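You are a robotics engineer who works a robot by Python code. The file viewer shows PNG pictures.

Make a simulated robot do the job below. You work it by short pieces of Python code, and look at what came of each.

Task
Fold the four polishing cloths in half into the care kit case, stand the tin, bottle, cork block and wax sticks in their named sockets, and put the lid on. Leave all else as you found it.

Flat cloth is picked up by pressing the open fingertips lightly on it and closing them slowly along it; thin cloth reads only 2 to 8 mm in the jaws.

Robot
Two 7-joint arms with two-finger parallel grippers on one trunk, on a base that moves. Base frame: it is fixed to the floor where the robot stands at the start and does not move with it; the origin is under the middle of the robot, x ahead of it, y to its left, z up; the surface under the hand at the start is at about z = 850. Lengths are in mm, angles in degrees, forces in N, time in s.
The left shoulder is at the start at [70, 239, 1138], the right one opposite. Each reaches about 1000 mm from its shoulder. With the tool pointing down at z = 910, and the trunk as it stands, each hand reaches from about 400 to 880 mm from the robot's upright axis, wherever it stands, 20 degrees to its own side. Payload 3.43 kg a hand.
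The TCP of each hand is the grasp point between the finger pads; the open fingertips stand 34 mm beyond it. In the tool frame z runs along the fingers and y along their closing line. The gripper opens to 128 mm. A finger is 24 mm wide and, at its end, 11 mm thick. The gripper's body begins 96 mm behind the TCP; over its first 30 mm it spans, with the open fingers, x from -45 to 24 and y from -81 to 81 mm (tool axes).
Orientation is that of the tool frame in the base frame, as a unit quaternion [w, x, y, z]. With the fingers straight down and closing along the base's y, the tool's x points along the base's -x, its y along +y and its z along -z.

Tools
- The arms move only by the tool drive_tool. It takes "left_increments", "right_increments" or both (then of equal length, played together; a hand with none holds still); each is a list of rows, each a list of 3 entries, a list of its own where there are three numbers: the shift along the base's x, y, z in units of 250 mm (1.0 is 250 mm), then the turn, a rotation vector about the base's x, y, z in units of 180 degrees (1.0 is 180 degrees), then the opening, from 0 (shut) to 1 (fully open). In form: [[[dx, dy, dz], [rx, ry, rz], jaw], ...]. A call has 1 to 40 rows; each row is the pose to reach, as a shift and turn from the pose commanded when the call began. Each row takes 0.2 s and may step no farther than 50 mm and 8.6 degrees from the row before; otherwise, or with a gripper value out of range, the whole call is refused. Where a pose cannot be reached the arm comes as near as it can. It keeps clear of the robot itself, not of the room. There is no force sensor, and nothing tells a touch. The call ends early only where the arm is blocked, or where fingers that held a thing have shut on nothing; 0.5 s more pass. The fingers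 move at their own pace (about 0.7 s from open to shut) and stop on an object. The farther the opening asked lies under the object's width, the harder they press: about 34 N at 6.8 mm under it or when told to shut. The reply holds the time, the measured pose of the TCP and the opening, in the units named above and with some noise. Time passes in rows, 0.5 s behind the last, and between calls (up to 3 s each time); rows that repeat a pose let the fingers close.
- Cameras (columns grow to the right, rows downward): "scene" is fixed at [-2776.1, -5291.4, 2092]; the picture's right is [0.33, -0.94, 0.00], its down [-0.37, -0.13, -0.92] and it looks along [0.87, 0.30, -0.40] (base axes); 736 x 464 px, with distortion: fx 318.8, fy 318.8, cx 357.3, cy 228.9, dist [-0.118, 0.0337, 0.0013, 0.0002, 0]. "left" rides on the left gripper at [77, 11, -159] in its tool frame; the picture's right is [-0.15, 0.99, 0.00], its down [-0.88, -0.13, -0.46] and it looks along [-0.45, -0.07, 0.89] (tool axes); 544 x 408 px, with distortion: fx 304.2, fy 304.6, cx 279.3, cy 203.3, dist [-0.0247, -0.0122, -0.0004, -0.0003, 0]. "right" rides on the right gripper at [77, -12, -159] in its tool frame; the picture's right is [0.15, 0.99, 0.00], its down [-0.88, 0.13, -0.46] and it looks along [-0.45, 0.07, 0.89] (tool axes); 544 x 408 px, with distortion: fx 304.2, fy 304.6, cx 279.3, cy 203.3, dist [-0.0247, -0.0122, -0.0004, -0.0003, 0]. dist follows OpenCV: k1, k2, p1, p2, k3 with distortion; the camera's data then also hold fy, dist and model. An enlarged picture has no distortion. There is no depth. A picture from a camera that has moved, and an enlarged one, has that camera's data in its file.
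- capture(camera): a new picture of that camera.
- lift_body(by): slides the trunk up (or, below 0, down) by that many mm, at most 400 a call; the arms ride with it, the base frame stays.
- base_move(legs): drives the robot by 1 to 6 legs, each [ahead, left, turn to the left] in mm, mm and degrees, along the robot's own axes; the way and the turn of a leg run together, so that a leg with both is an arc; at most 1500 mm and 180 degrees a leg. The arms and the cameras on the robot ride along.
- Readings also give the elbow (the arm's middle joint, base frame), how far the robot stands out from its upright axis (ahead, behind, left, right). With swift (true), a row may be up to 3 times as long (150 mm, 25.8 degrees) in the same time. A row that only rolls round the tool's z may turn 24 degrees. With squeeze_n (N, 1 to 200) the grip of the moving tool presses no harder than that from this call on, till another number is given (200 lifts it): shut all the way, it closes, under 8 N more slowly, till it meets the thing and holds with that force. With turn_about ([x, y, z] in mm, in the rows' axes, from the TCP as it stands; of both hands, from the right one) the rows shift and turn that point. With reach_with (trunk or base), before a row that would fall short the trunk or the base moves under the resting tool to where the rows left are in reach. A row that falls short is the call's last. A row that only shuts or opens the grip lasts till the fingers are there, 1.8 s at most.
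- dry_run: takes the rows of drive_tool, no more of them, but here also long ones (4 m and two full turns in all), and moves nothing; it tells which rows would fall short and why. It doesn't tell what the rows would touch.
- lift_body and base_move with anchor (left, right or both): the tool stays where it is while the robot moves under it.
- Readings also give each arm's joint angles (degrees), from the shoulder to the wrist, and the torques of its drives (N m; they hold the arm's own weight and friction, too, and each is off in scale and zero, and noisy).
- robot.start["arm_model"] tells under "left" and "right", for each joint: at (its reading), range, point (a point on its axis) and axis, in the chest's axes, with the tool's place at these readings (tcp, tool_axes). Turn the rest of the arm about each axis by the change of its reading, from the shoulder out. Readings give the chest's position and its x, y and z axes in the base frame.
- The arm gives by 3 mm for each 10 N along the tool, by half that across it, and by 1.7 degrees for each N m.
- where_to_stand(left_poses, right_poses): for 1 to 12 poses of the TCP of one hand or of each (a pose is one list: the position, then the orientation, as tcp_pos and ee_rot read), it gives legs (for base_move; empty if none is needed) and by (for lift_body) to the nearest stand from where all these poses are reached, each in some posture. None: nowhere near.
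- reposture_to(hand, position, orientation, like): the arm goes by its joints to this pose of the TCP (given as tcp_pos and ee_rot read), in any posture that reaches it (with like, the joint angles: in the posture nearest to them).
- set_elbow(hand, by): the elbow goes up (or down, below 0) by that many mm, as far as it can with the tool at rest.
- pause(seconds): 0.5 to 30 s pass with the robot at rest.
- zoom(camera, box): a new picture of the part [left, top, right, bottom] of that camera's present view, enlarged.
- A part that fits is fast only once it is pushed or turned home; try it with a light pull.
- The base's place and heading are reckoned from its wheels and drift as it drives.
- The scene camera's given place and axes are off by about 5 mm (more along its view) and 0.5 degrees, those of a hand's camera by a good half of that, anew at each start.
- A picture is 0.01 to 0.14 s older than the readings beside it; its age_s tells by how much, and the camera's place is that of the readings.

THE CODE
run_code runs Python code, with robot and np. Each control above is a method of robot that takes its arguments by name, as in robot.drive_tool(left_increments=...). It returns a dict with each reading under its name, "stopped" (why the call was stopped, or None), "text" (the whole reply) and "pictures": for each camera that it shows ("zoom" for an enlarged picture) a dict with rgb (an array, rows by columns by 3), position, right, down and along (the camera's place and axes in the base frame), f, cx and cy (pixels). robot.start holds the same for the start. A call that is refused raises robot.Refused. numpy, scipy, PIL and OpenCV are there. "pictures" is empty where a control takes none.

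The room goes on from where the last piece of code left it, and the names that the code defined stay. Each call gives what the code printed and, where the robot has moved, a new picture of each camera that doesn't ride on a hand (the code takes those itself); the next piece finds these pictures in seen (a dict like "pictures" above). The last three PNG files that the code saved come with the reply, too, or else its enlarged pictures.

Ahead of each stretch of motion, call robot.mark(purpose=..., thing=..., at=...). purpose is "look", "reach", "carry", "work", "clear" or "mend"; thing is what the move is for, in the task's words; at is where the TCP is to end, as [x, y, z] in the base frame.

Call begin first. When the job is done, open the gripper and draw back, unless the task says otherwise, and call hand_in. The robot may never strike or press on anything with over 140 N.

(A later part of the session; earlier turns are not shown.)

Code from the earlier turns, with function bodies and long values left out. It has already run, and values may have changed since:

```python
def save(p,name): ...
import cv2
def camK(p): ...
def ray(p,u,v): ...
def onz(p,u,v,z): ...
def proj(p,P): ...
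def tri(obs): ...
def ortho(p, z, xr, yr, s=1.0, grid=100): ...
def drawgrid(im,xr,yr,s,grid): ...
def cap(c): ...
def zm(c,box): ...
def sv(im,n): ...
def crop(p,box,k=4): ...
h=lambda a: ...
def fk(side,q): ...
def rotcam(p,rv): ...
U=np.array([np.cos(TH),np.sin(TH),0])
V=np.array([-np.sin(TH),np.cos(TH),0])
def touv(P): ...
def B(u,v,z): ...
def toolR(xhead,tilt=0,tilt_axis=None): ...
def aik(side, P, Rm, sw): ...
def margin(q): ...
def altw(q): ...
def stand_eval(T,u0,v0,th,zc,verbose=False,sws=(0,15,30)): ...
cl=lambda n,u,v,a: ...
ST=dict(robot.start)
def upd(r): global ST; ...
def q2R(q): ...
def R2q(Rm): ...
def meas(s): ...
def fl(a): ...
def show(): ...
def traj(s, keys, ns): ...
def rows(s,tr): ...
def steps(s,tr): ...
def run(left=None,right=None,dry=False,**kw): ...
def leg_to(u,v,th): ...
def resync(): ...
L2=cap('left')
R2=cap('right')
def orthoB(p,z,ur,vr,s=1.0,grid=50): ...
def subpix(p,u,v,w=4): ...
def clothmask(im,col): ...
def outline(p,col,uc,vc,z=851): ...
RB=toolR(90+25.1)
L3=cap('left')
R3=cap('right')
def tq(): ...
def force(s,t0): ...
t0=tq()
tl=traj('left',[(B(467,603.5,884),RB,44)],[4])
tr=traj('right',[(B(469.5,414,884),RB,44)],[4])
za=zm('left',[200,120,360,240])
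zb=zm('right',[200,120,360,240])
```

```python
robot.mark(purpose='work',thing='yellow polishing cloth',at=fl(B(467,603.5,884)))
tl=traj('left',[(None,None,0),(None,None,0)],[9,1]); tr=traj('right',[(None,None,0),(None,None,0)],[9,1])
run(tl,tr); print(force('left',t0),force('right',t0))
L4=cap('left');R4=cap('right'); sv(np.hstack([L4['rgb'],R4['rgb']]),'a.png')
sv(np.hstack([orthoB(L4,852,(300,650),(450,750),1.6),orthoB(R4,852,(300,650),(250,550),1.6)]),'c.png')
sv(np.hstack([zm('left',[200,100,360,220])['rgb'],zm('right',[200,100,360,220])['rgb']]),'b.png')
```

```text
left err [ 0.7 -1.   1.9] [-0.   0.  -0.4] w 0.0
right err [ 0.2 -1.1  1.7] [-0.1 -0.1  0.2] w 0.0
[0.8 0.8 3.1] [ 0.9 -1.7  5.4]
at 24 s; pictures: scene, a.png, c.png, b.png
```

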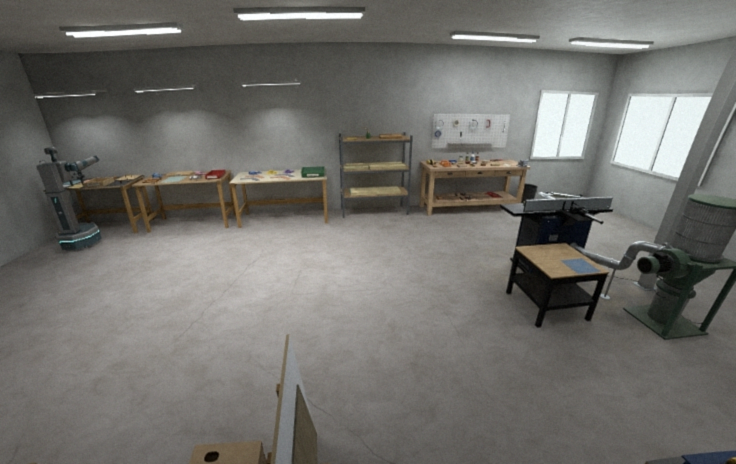

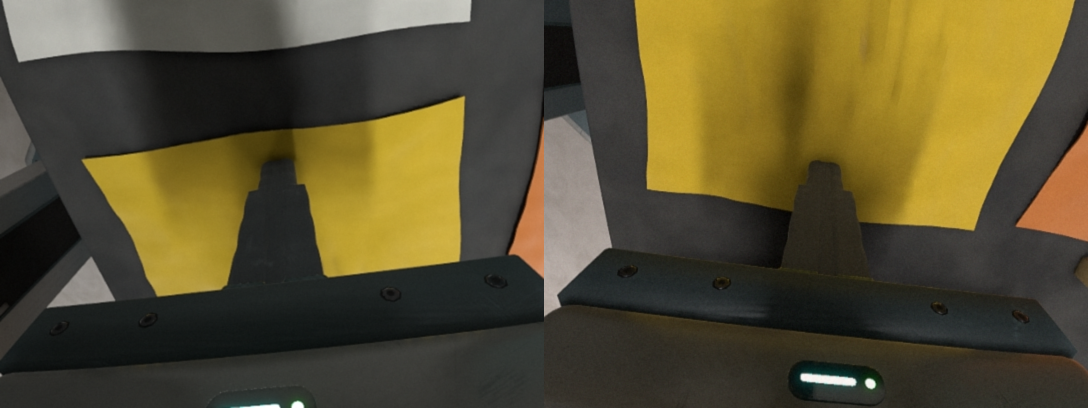

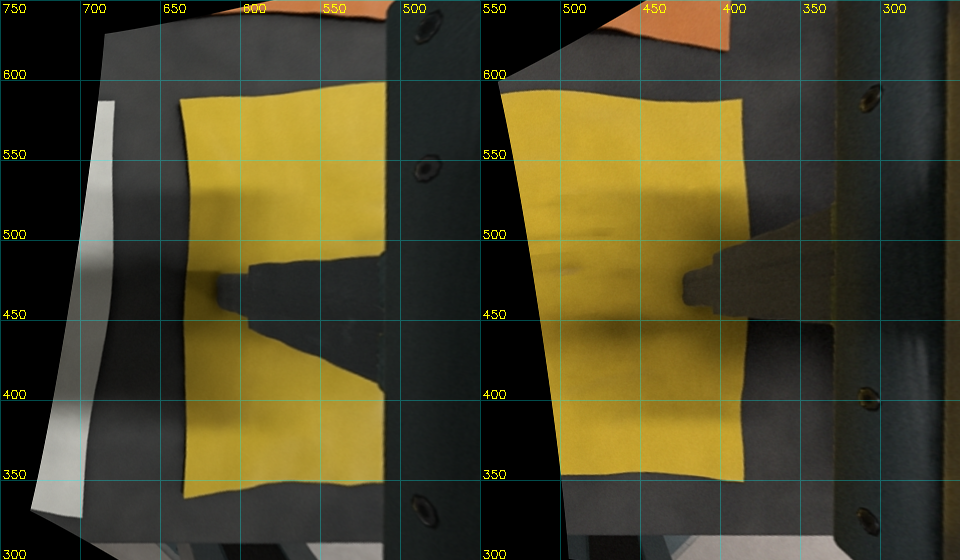

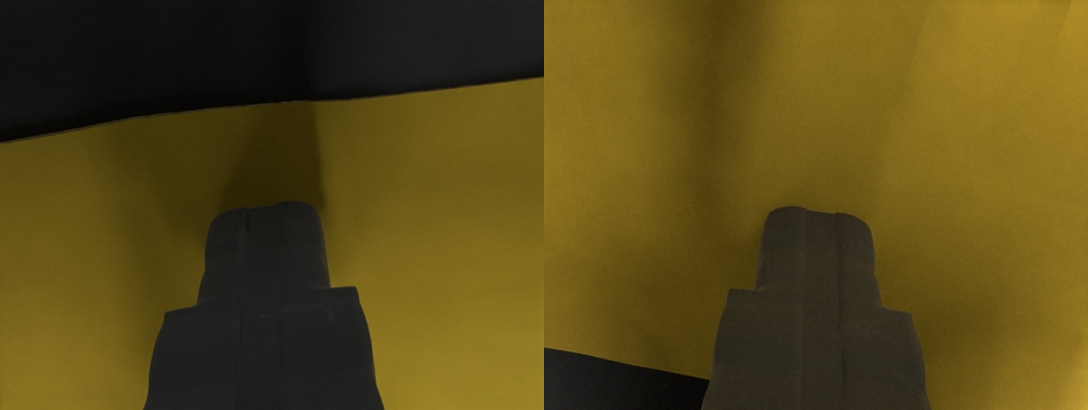

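```python
robot.mark(purpose='mend',thing='yellow polishing cloth',at=fl(B(467,603.5,902)))
tl=traj('left',[(B(467,603.5,902),RB,0)],[3]); tr=traj('right',[(B(469.5,414,902),RB,0)],[3])
run(tl,tr)
def look(ur=(300,650),vl=(450,750),vr=(250,550),z=852):
    global Lc,Rc
    Lc=cap('left');Rc=cap('right'); sv(np.hstack([Lc['rgb'],Rc['rgb']]),'a.png')
    sv(np.hstack([zm('left',[190,90,370,225])['rgb'],zm('right',[190,90,370,225])['rgb']]),'b.png')
    sv(np.hstack([orthoB(Lc,z,ur,vl,1.6),orthoB(Rc,z,ur,vr,1.6)]),'c.png')
look()
```

```text
left err [ 0.5 -0.7  0.4] [-0.1  0.1 -0.4] w 0.0
right err [ 0.4 -1.5 -0.3] [-0.1 -0.1  0.2] w 0.0
at 25 s; pictures: scene, a.png, b.png, c.png
```

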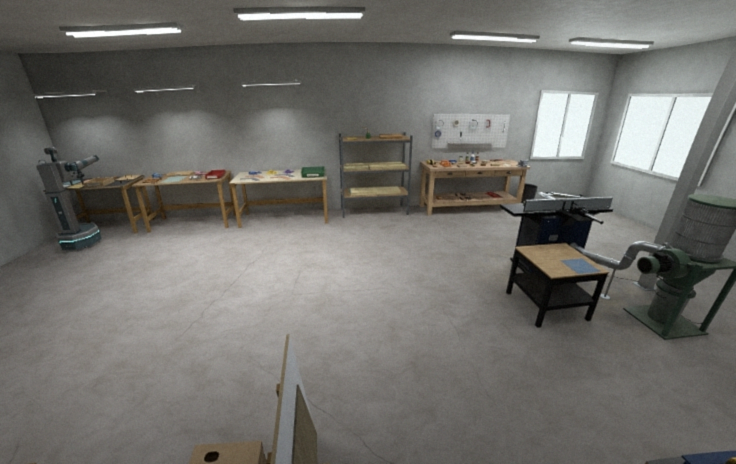

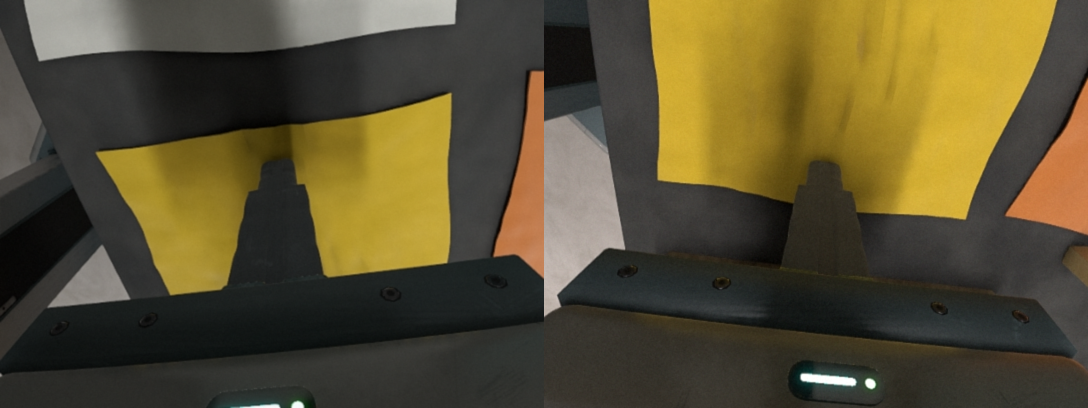

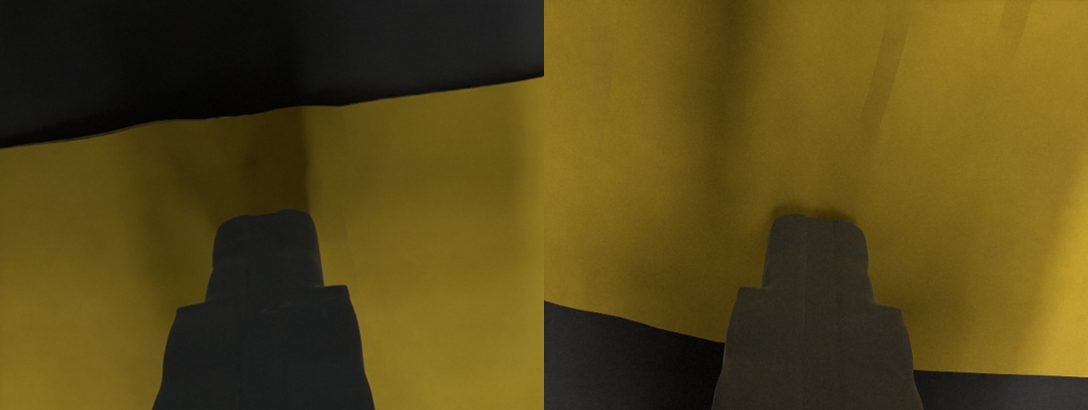

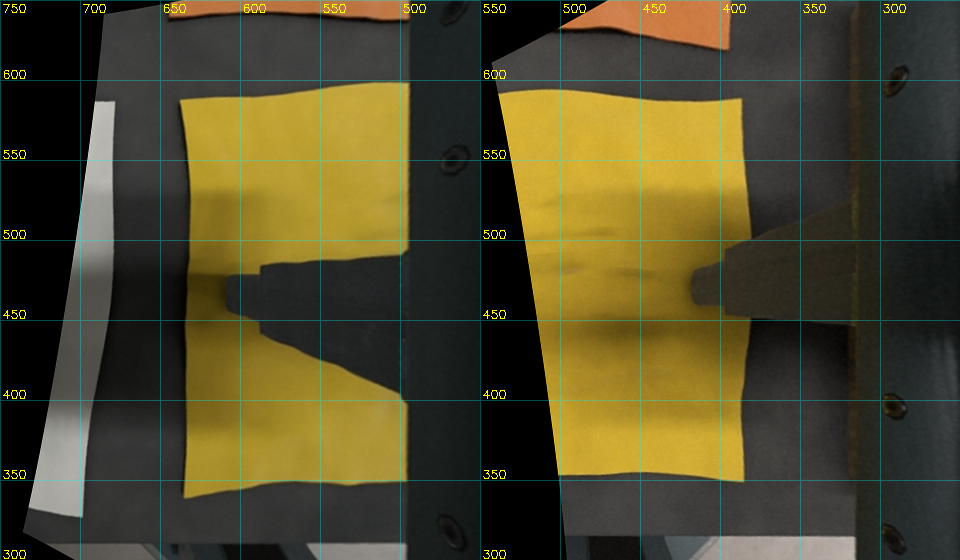

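```python
robot.mark(purpose='mend',thing='yellow polishing cloth',at=fl(B(467,603.5,884)))
tl=traj('left',[(B(466.5,603.5,896),RB,84),(B(466.5,603.5,884),RB,84),(None,None,84)],[3,3,1]); tr=traj('right',[(B(469.5,414,896),RB,84),(B(469.5,414,884),RB,84),(None,None,84)],[3,3,1])
run(tl,tr); print(force('left',t0),force('right',t0))
robot.mark(purpose='work',thing='yellow polishing cloth',at=fl(B(467,603.5,884)))
tl=traj('left',[(None,None,44)],[12]); tr=traj('right',[(None,None,44)],[12])
run(tl,tr); print(force('left',t0),force('right',t0))
look()
```

```text
left err [ 1.1 -1.1  2. ] [-0.3  0.  -0.4] w 84.1
right err [-0.4 -1.2  1.7] [-0.2 -0.   0.2] w 84.3
[0.5 1.1 2.5] [ 1.  -1.   6.5]
left err [ 0.6 -0.8  1.9] [ 0.1  0.1 -0.2] w 43.0
right err [-0.  -0.9  1.7] [ 0.   0.  -0.1] w 43.0
[0.3 0.9 4.6] [-0.5 -1.2  5.1]
at 31 s; pictures: scene, a.png, b.png, c.png
```

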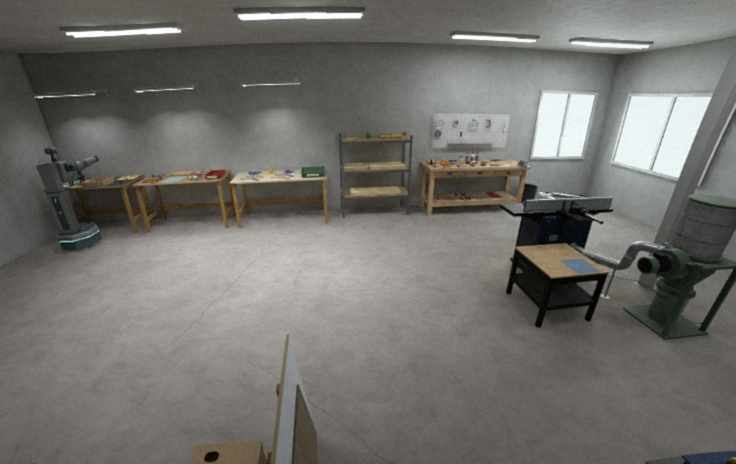

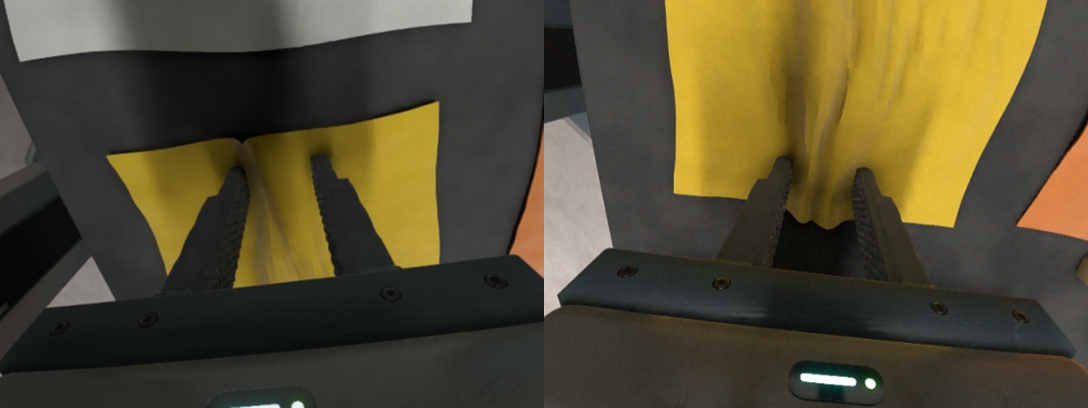

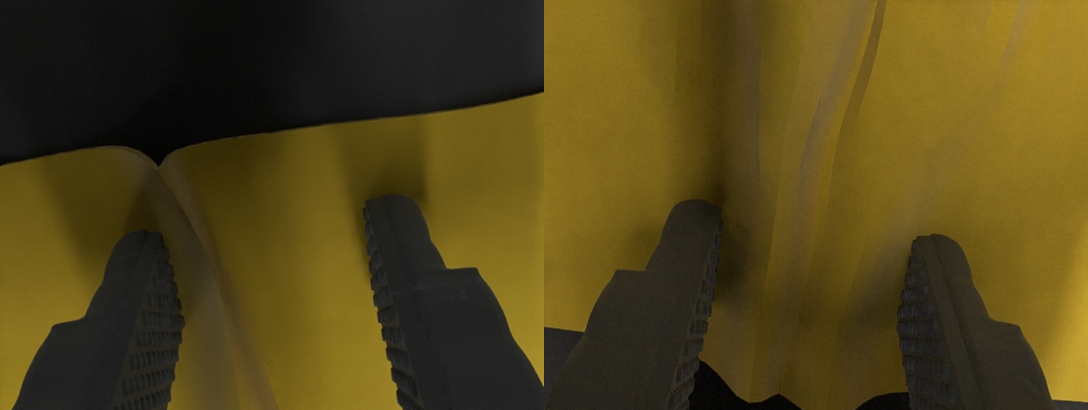

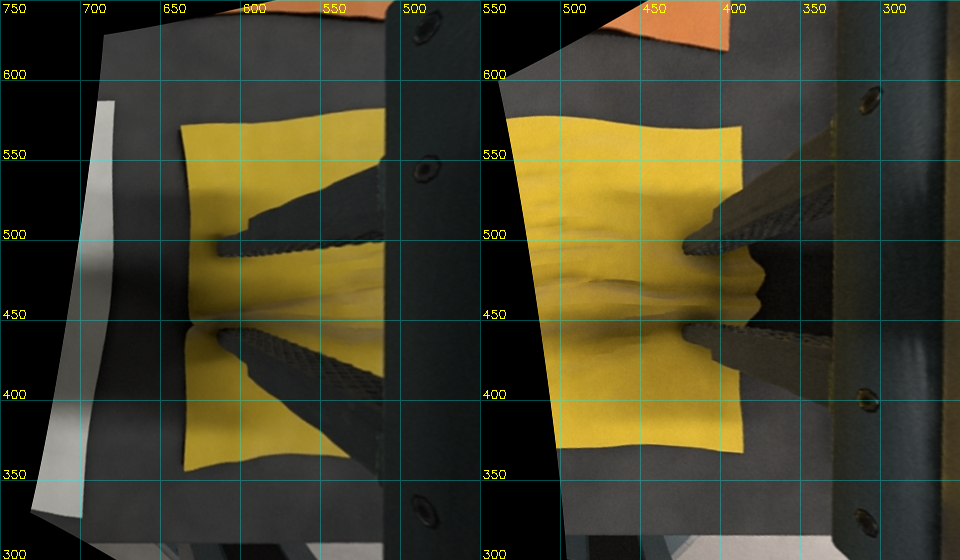

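```python
tl=traj('left',[(None,None,14),(None,None,0),(None,None,0)],[9,3,1]); tr=traj('right',[(None,None,14),(None,None,0),(None,None,0)],[9,3,1])
run(tl,tr); print(force('left',t0),force('right',t0))
look()
```

```text
left err [ 0.6 -1.   1.9] [ 0.  -0.2 -0. ] w 3.1
right err [ 0.5 -0.9  1.8] [ 0.3  0.2 -0.1] w 3.4
[ 0.4 -0.3  4. ] [ 0.9 -1.3  6.6]
at 36 s; pictures: scene, a.png, b.png, c.png
```

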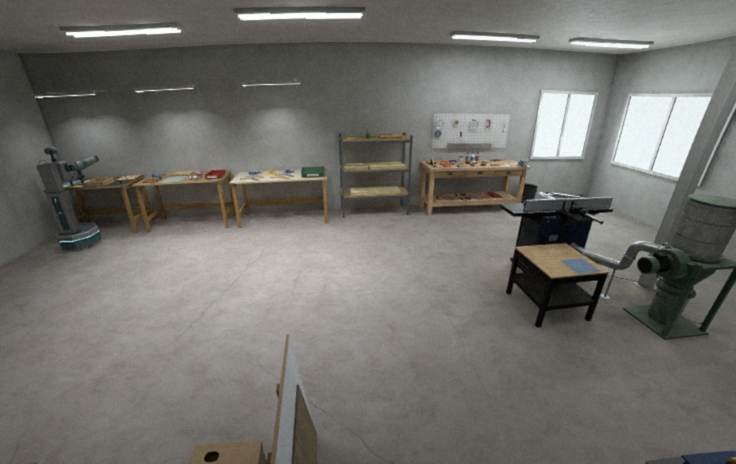

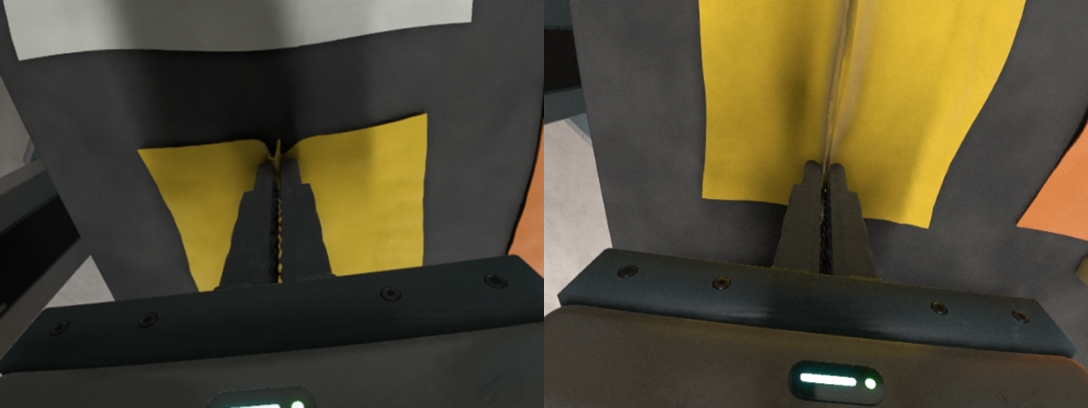

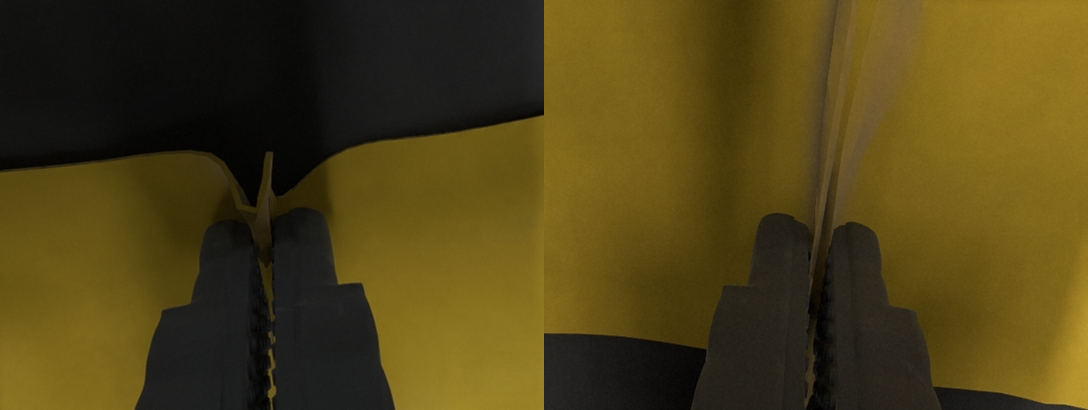

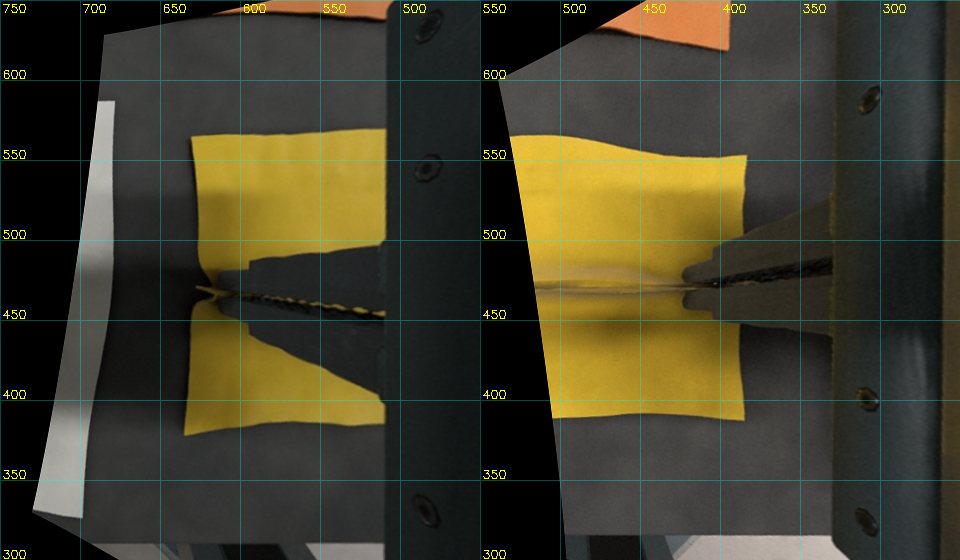

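```python
def bright(im,g=0.6): return (255*(np.asarray(im)/255.)**g).astype(np.uint8)
sv(np.hstack([bright(zm('left',[235,115,325,183])['rgb']),bright(zm('right',[230,0,370,105])['rgb'])]),'a.png')
sv(np.hstack([bright(zm('right',[235,100,325,168])['rgb']),bright(zm('right',[235,160,325,228])['rgb'])]),'b.png')
sv(zm('scene',[50,160,110,200])['rgb'],'c.png')
```

```text
at 36 s; pictures: a.png, b.png, c.png
```

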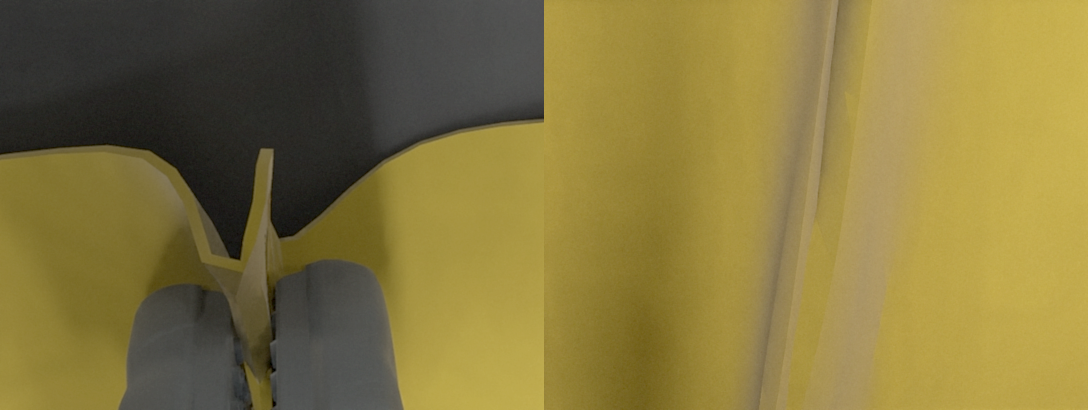

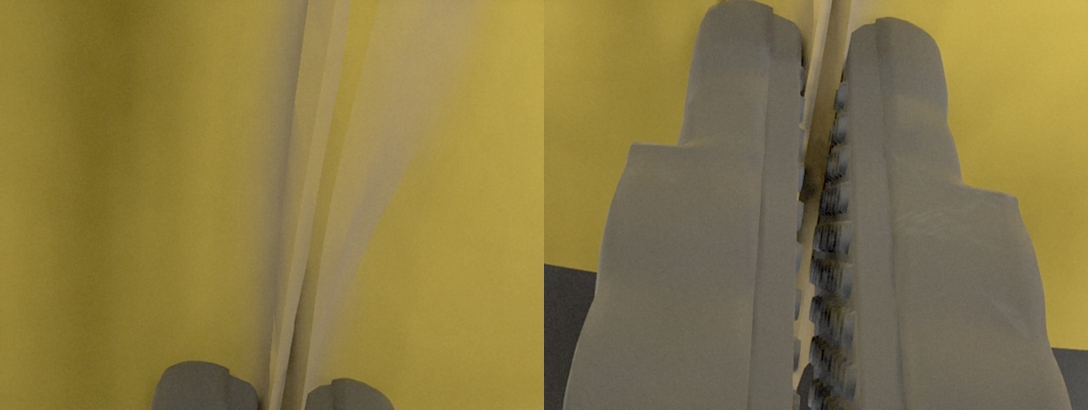

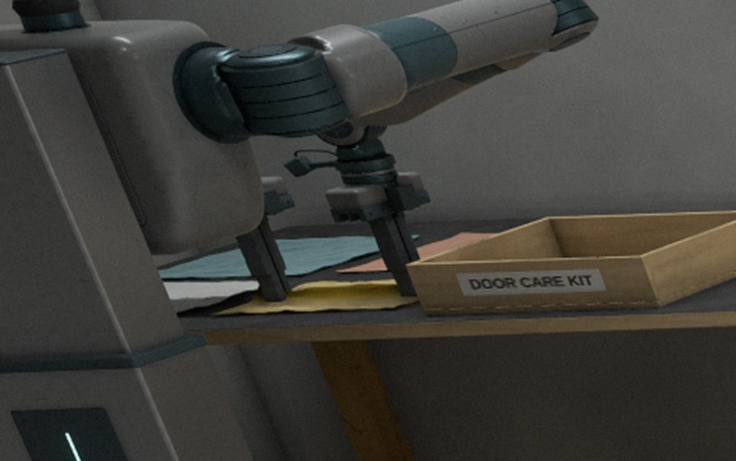

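```python
robot.mark(purpose='mend',thing='yellow polishing cloth',at=fl(B(467,603.5,884)))
tl=traj('left',[(None,None,100)],[18]); tr=traj('right',[(None,None,100)],[18])
run(tl,tr); print(force('left',t0),force('right',t0))
look()
```

```text
left err [-0.1 -0.5  1.9] [-0.1  0.1 -0. ] w 99.5
right err [-0.1 -1.   1.7] [0.2 0.  0.1] w 99.8
[-1.3 -0.2  3.1] [1.  1.7 4.4]
at 48 s; pictures: scene, a.png, b.png, c.png
```

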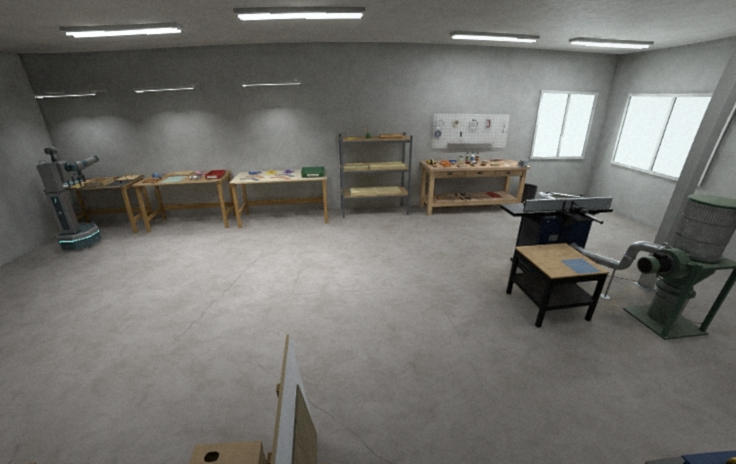

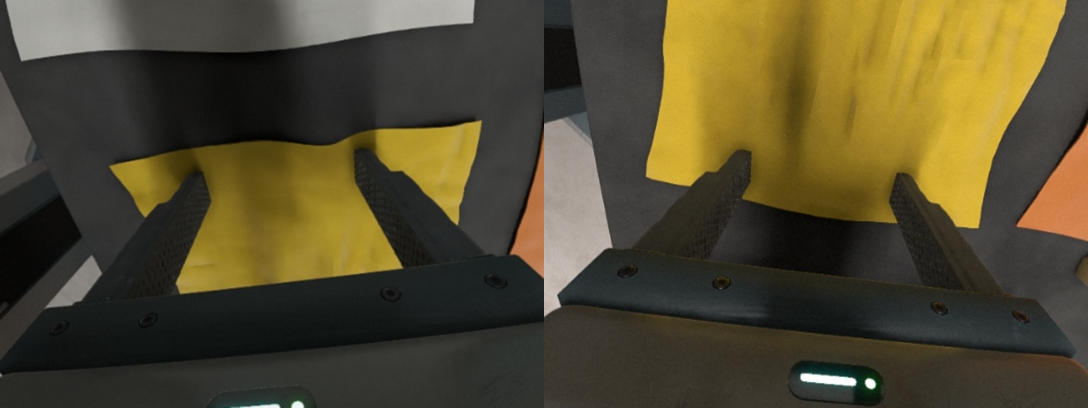

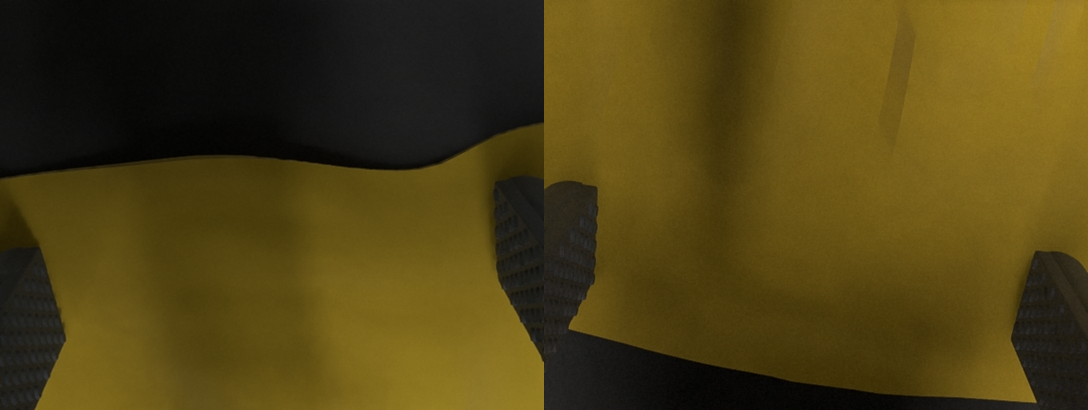

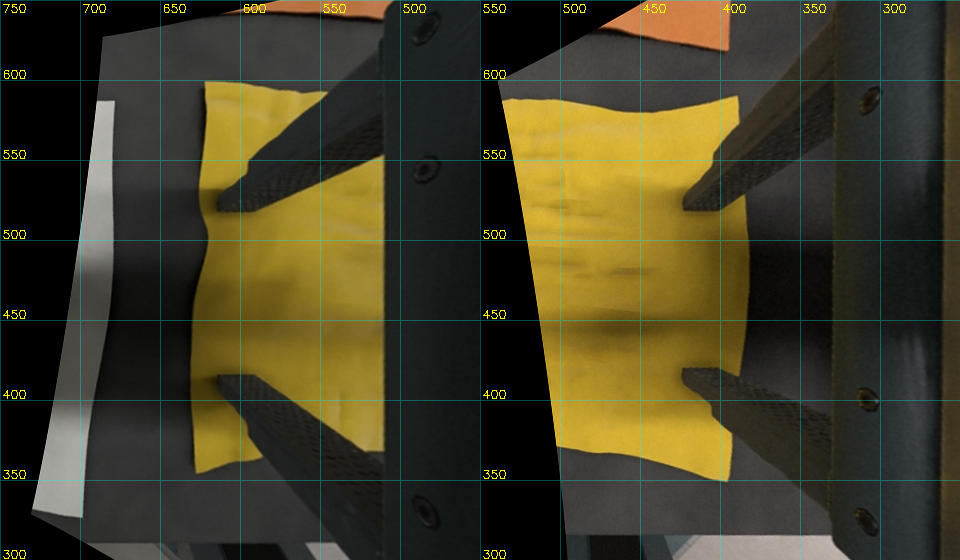

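```python
def both(kl,kr,ns,**kw): return run(traj('left',kl,ns),traj('right',kr,ns),**kw)
robot.mark(purpose='mend',thing='yellow polishing cloth',at=fl(B(476,598,884)))
PL=lambda z:B(476,598,z); PR=lambda z:B(469.5,414,z)
both([(B(466.5,603.5,894),RB,100),(PL(896),RB,58),(PL(884),RB,58),(None,None,58)],[(PR(894),RB,100),(PR(896),RB,58),(PR(884),RB,58),(None,None,58)],[2,3,3,1])
robot.mark(purpose='work',thing='yellow polishing cloth',at=fl(PL(884)))
both([(None,None,22)],[(None,None,22)],[11]); print(force('left',t0),force('right',t0))
look()
```

```text
left err [ 1.4 -0.5  1.8] [-0.1 -0.1 -0. ] w 57.9
right err [-0.2 -1.7  1.8] [0.1 0.1 0.1] w 57.8
left err [ 0.8 -0.7  1.8] [-0.1 -0.1 -0.1] w 21.3
right err [ 0.3 -1.1  1.8] [ 0.1 -0.1  0.2] w 22.2
[-0.2  0.8  4.1] [ 1.7 -2.1  6. ]
at 52 s; pictures: scene, a.png, b.png, c.png
```

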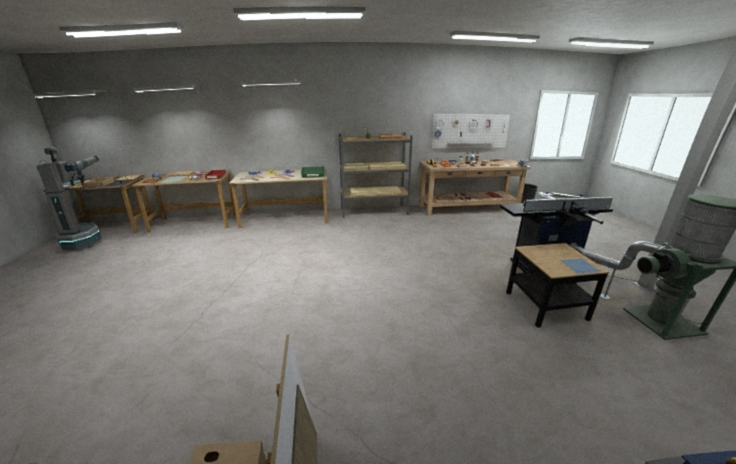

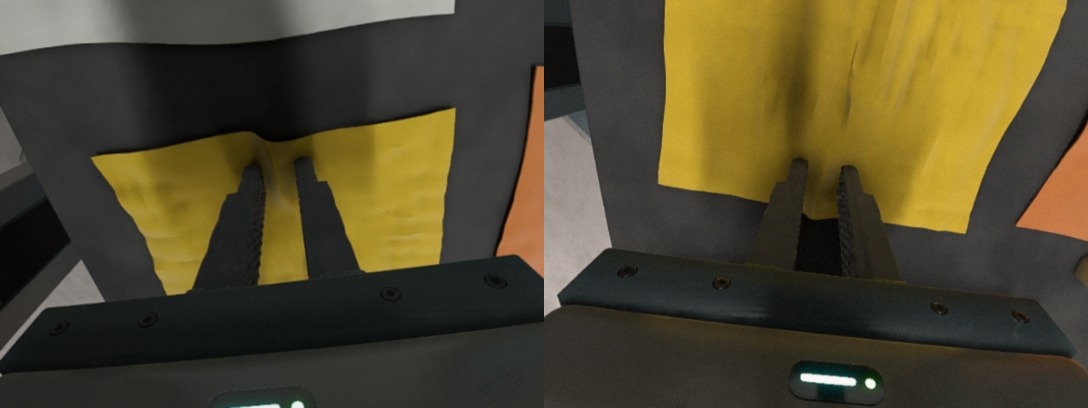

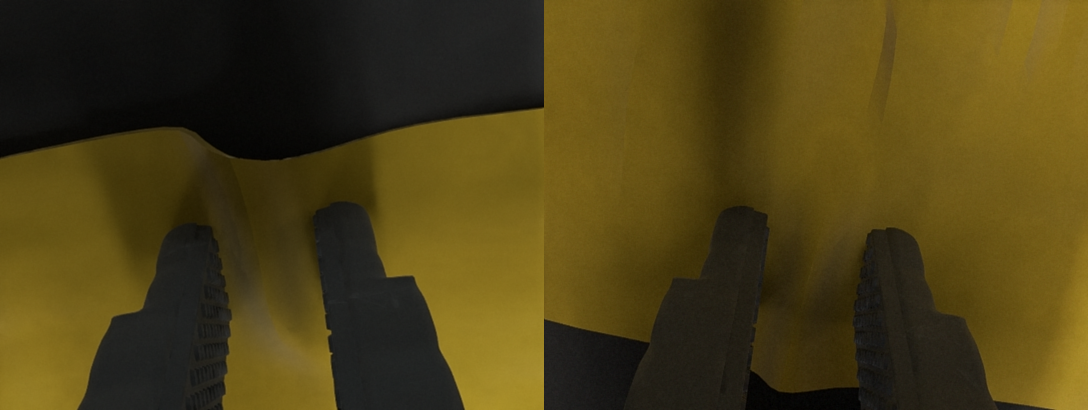

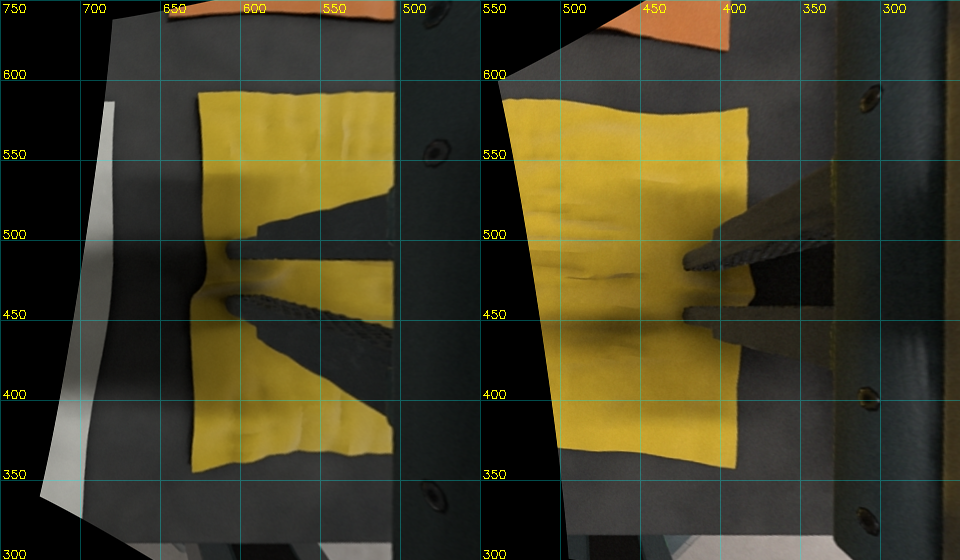

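```python
both([(None,None,12),(None,None,0),(None,None,0)],[(None,None,12),(None,None,0),(None,None,0)],[3,3,1]); print(force('left',t0),force('right',t0))
look()
```

```text
left err [ 0.8 -1.2  2. ] [-0.3 -0.2 -0. ] w 2.5
right err [ 0.3 -0.4  2. ] [0.3 0.1 0.1] w 2.5
[-0.  -2.1  3.5] [1.5 2.  5.7]
at 55 s; pictures: scene, a.png, b.png, c.png
```

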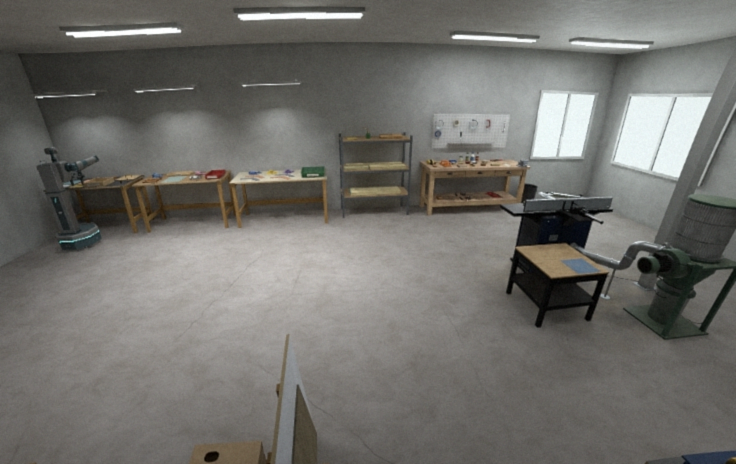

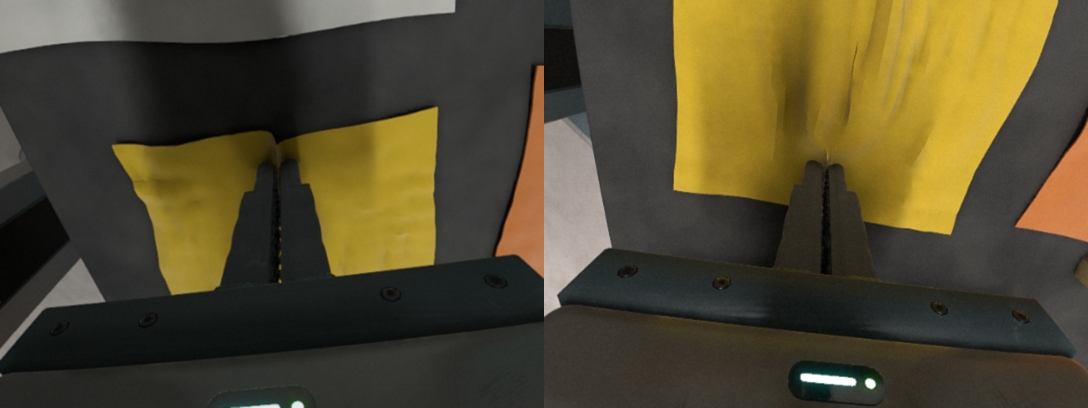

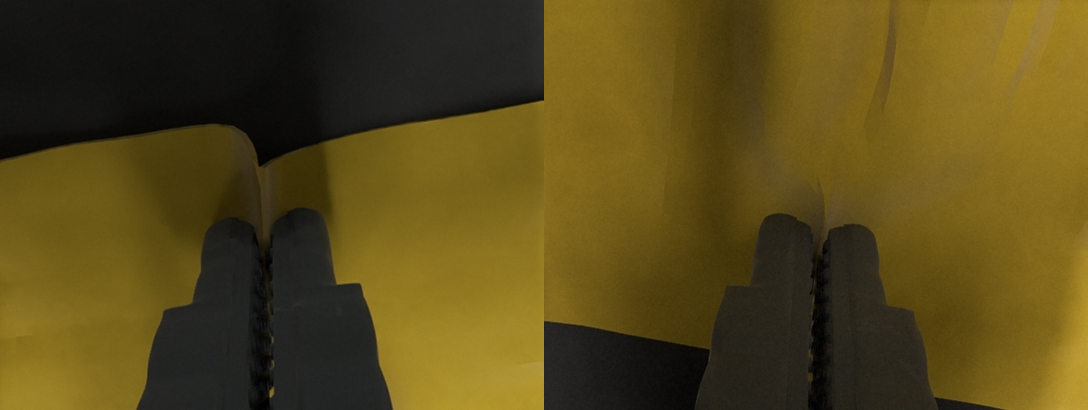

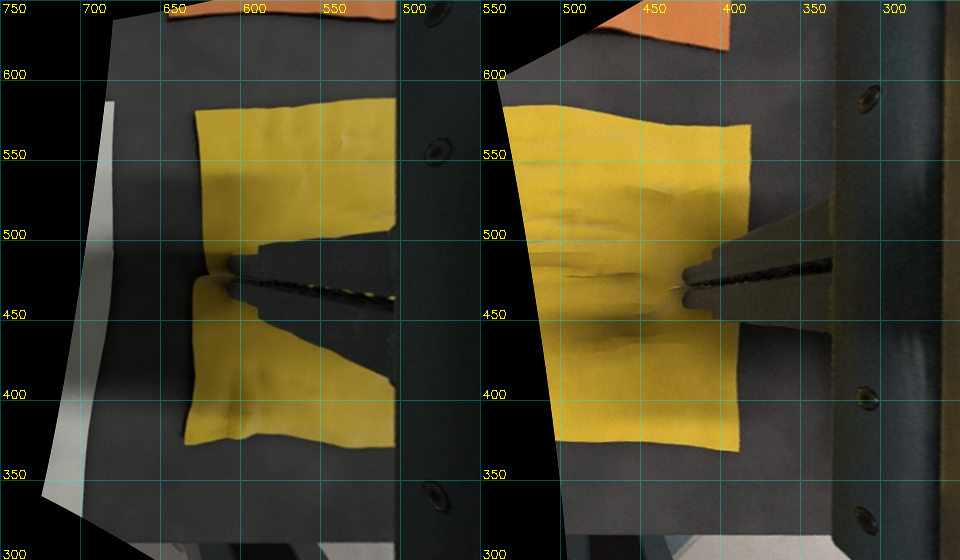

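```python
for a in[(403,205),(184,175)]: print(touv(onz(R2,*subpix(R2,*a,2),924)))
def pair(u,v,z,sp=186,yaw=0,tilt=0,j=None,tip=False):
    a=np.radians(yaw); dv=V*np.cos(a)-U*np.sin(a); Rm=toolR(115.1+yaw,tilt,-dv); c=B(u,v,z)
    if tip: c=c-Rm[:,2]*34
    return (c+dv*sp/2,Rm,j),(c-dv*sp/2,Rm,j)
def pairs(ps,ns,**kw): return both([p[0] for p in ps],[p[1] for p in ps],ns,**kw)
robot.mark(purpose='carry',thing='yellow polishing cloth',at=fl(B(600,145+93,1085)))
ps=[pair(473,506,950,185,-1),pair(480,500,1050),pair(530,380,1095),pair(600,147,1085)]
pairs(ps,[4,4,4,8],dry=True)
pairs(ps,[4,4,4,8]); show()
L5=cap('left');R5=cap('right'); sv(np.hstack([L5['rgb'],R5['rgb']]),'a.png')
sv(zm('scene',[65,155,125,195])['rgb'],'b.png')
sv(np.hstack([orthoB(L5,858,(300,800),(0,400),1.3),orthoB(R5,858,(300,800),(-200,200),1.3)]),'c.png')
```

```text
[646.6 313.4 924. ]
[349.4 314.7 924. ]
{'left': (20, (np.float64(43.0), np.float64(0.3))), 'right': (20, (np.float64(42.7), np.float64(0.3)))}
every row is in reach
left err [ 0.1 -1.2 -0.1] [ 0.1 -0.1 -0.4] w 2.5
right err [ 0.8 -1.5 -1.2] [ 0.2  0.  -0.2] w 2.5
t 60.3 base [-173.1, 372.0, 25.1] chest [-165.8, 371.4, 1237.8] out [660.0, 300.0, 300.0, 650.0]
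left uvz [ 600.1  238.8 1084.9] xhead 89.6 tooldown [  0.1   0.1 -57.3] w 2.5 q [ 107.4   -8.5 -102.7   69.4  111.4  -82.2  -16.1] elb [ 473.4  555.6 1357. ]
right uvz [ 600.8   52.5 1083.8] xhead 89.8 tooldown [  0.    0.2 -57.3] w 2.5 q [ 113.2   54.1 -110.2  101.   -77.2   86.3  -45.5] elb [ 332.4 -157.9 1337. ]
at 61 s; pictures: scene, a.png, b.png, c.png
```

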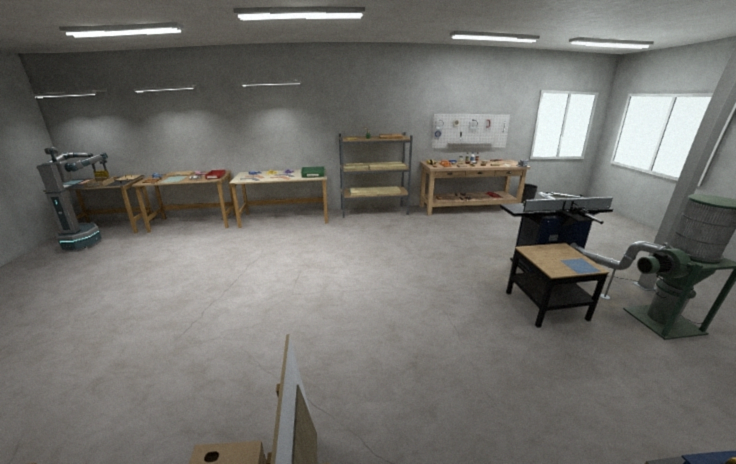

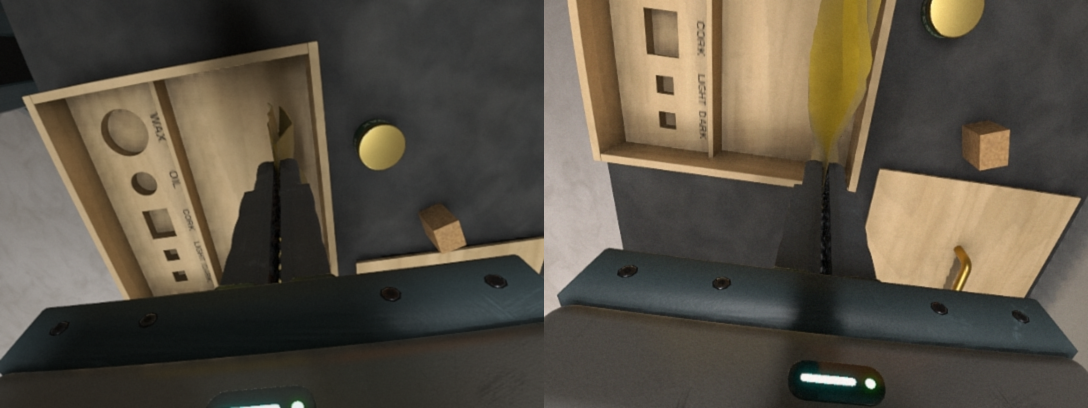

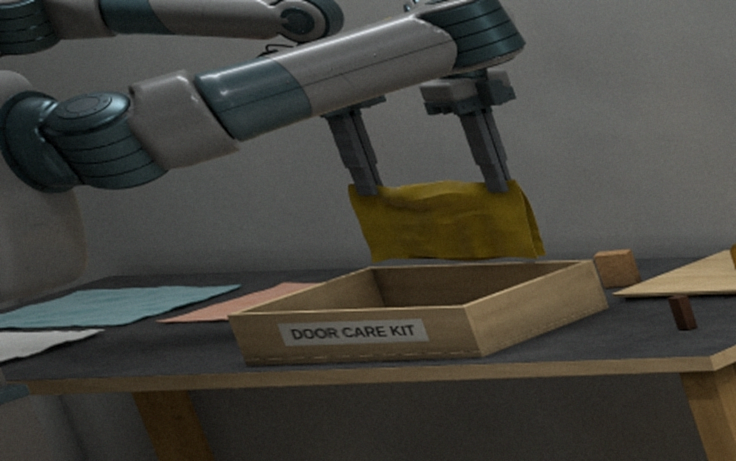

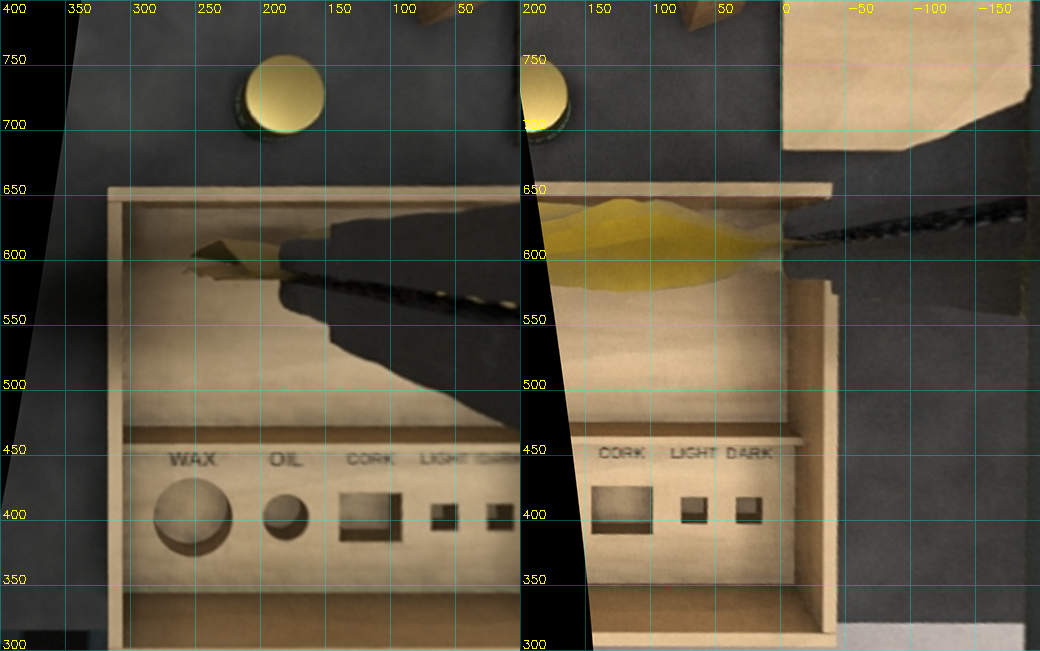

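```python
def tiles(c,boxes): return [zm(c,b) for b in boxes]
GRID=[[0,0,200,150],[172,0,372,150],[344,0,544,150],[0,130,200,280],[172,130,372,280],[344,130,544,280]]
T5l=tiles('left',GRID); T5r=tiles('right',GRID)
sv(np.vstack([np.hstack([T5l[0]['rgb'],T5l[1]['rgb']]),np.hstack([T5l[3]['rgb'],T5r[0]['rgb']])]),'a.png')
# finger profile from the picture L4 (shut), on the plane tool x=+12
def tool_pt(p,s,u,v,x=12):
    m={'left':[77,11,-159],'right':[77,-12,-159]}[s]; return None
P,Rm=meas('left')
for uv in[(262,163),(296,160),(259,191),(247,193),(298,185),(309,185),(222,287),(330,277)]:
    C,w=ray(L5,*uv); c=Rm.T@(C-P); d=Rm.T@w; print(uv,c+d*(12-c[0])/d[0])
```

```text
(262, 163) [12.  -9.2 31.6]
(296, 160) [12.  13.2 28.1]
(259, 191) [ 12.   -8.6 -12.5]
(247, 193) [ 12. -15. -13.]
(298, 185) [ 12.   12.3 -11.6]
(309, 185) [ 12.   18.  -13.5]
(222, 287) [ 12.  -16.6 -83.8]
(330, 277) [ 12.   18.2 -84.9]
at 61 s; pictures: a.png
```

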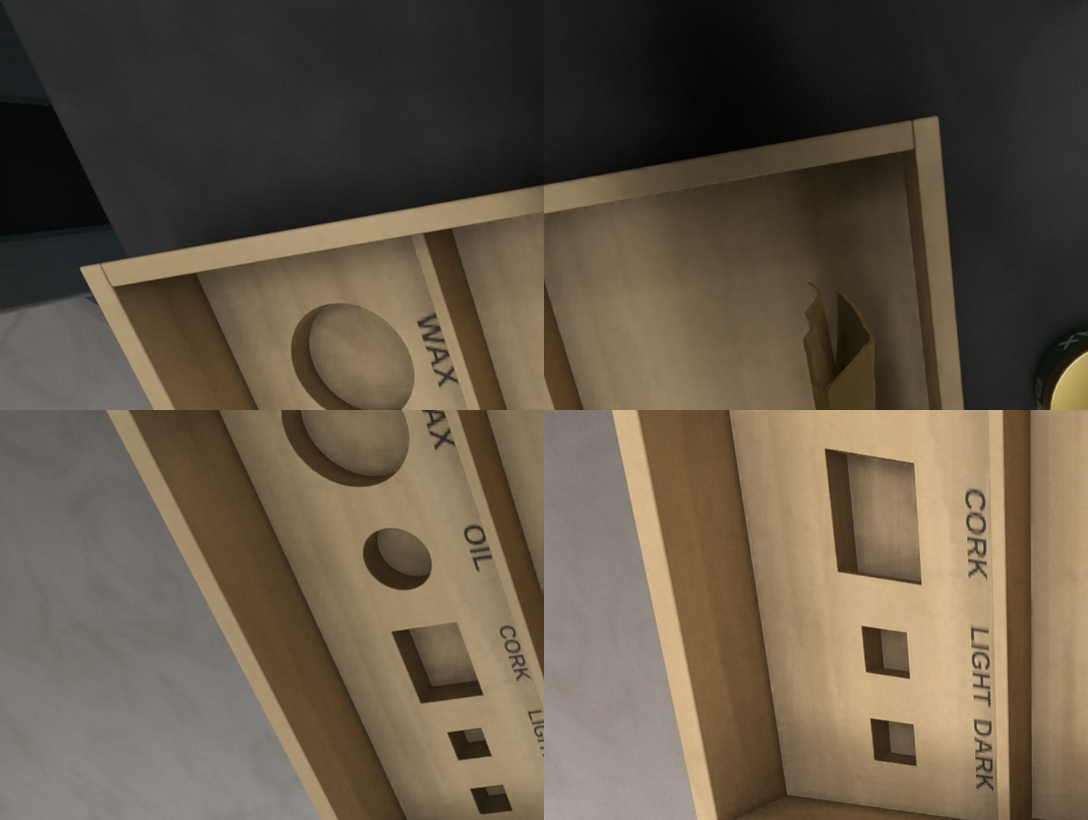

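```python
b=touv(onz(T5r[0],486,200,858)); print('divider base',b)
for z in(884,888,892,896): print(z,touv(onz(T5r[0],464,200,z)),touv(onz(T5r[0],452,200,z)))
print('far wall base',touv(onz(T5l[1],903-544,170,858)),'rim inner',touv(onz(T5l[1],916-544,149,924)))
robot.mark(purpose='work',thing='yellow polishing cloth',at=fl(pair(516,147,864,tilt=22,tip=True)[0][0]))
ps=[pair(620,147,975,tip=True),pair(590,147,935,tilt=7,tip=True),pair(552,147,896,tilt=15,tip=True),pair(516,147,867,tilt=22,tip=True)]
print(touv(ps[-1][0][0]),touv(ps[-1][0][1][:,2])*100)
pairs(ps,[4,4,4,4],dry=True)
```

```text
divider base [475.7  94.1 858. ]
884 [474.1  95.1 884. ] [468.9  94.4 884. ]
888 [475.3  95.5 888. ] [470.3  94.7 888. ]
892 [476.6  95.8 892. ] [471.6  95.1 892. ]
896 [477.9  96.2 896. ] [473.   95.5 896. ]
far wall base [640.  298.7 858. ] rim inner [640.5 307.6 924. ]
[503.3 240.  898.5] [ 37.5   0.  -92.7]
{'left': (16, (np.float64(23.5), np.float64(2.3))), 'right': (16, (np.float64(23.5), np.float64(2.3)))}
every row is in reach
at 61 s; pictures: scene
```

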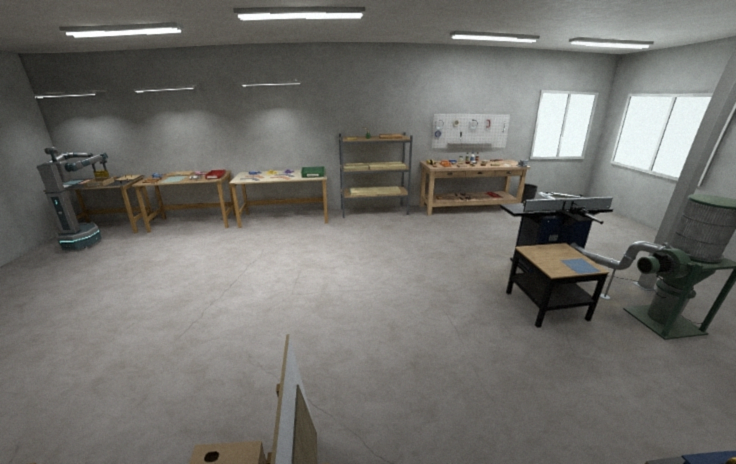

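```python
ps=[pair(616,147,975,tip=True),pair(588,147,935,tilt=7,tip=True),pair(551,147,896,tilt=15,tip=True),pair(516,147,869,tilt=22,tip=True)]
pairs(ps,[4,4,4,4]); show()
look((400,700),(100,350),(-50,200),860)
```

```text
left err [-0.1 -0.9 -0.4] [ 0.3  0.2 -0.1] w 2.5
right err [ 0.3 -0.9 -0.9] [-0.1  0.  -0.1] w 2.5
t 64.8 base [-173.2, 372.0, 25.1] chest [-166.5, 370.5, 1237.5] out [560.0, 300.0, 310.0, 710.0]
left uvz [503.2 239.1 900.1] xhead 89.9 tooldown [ 21.4   0.3 -53.1] w 2.5 q [ 100.6  -13.6 -118.6  100.6   73.   -67.4   30.1] elb [ 477.4  521.8 1298. ]
right uvz [503.6  53.1 899.6] xhead 89.9 tooldown [ 21.4  -0.1 -53.1] w 2.5 q [  94.7   69.2 -118.4  132.8 -128.3   64.1  -15.3] elb [ 253.9 -219.4 1237. ]
at 65 s; pictures: scene, a.png, b.png, c.png
```

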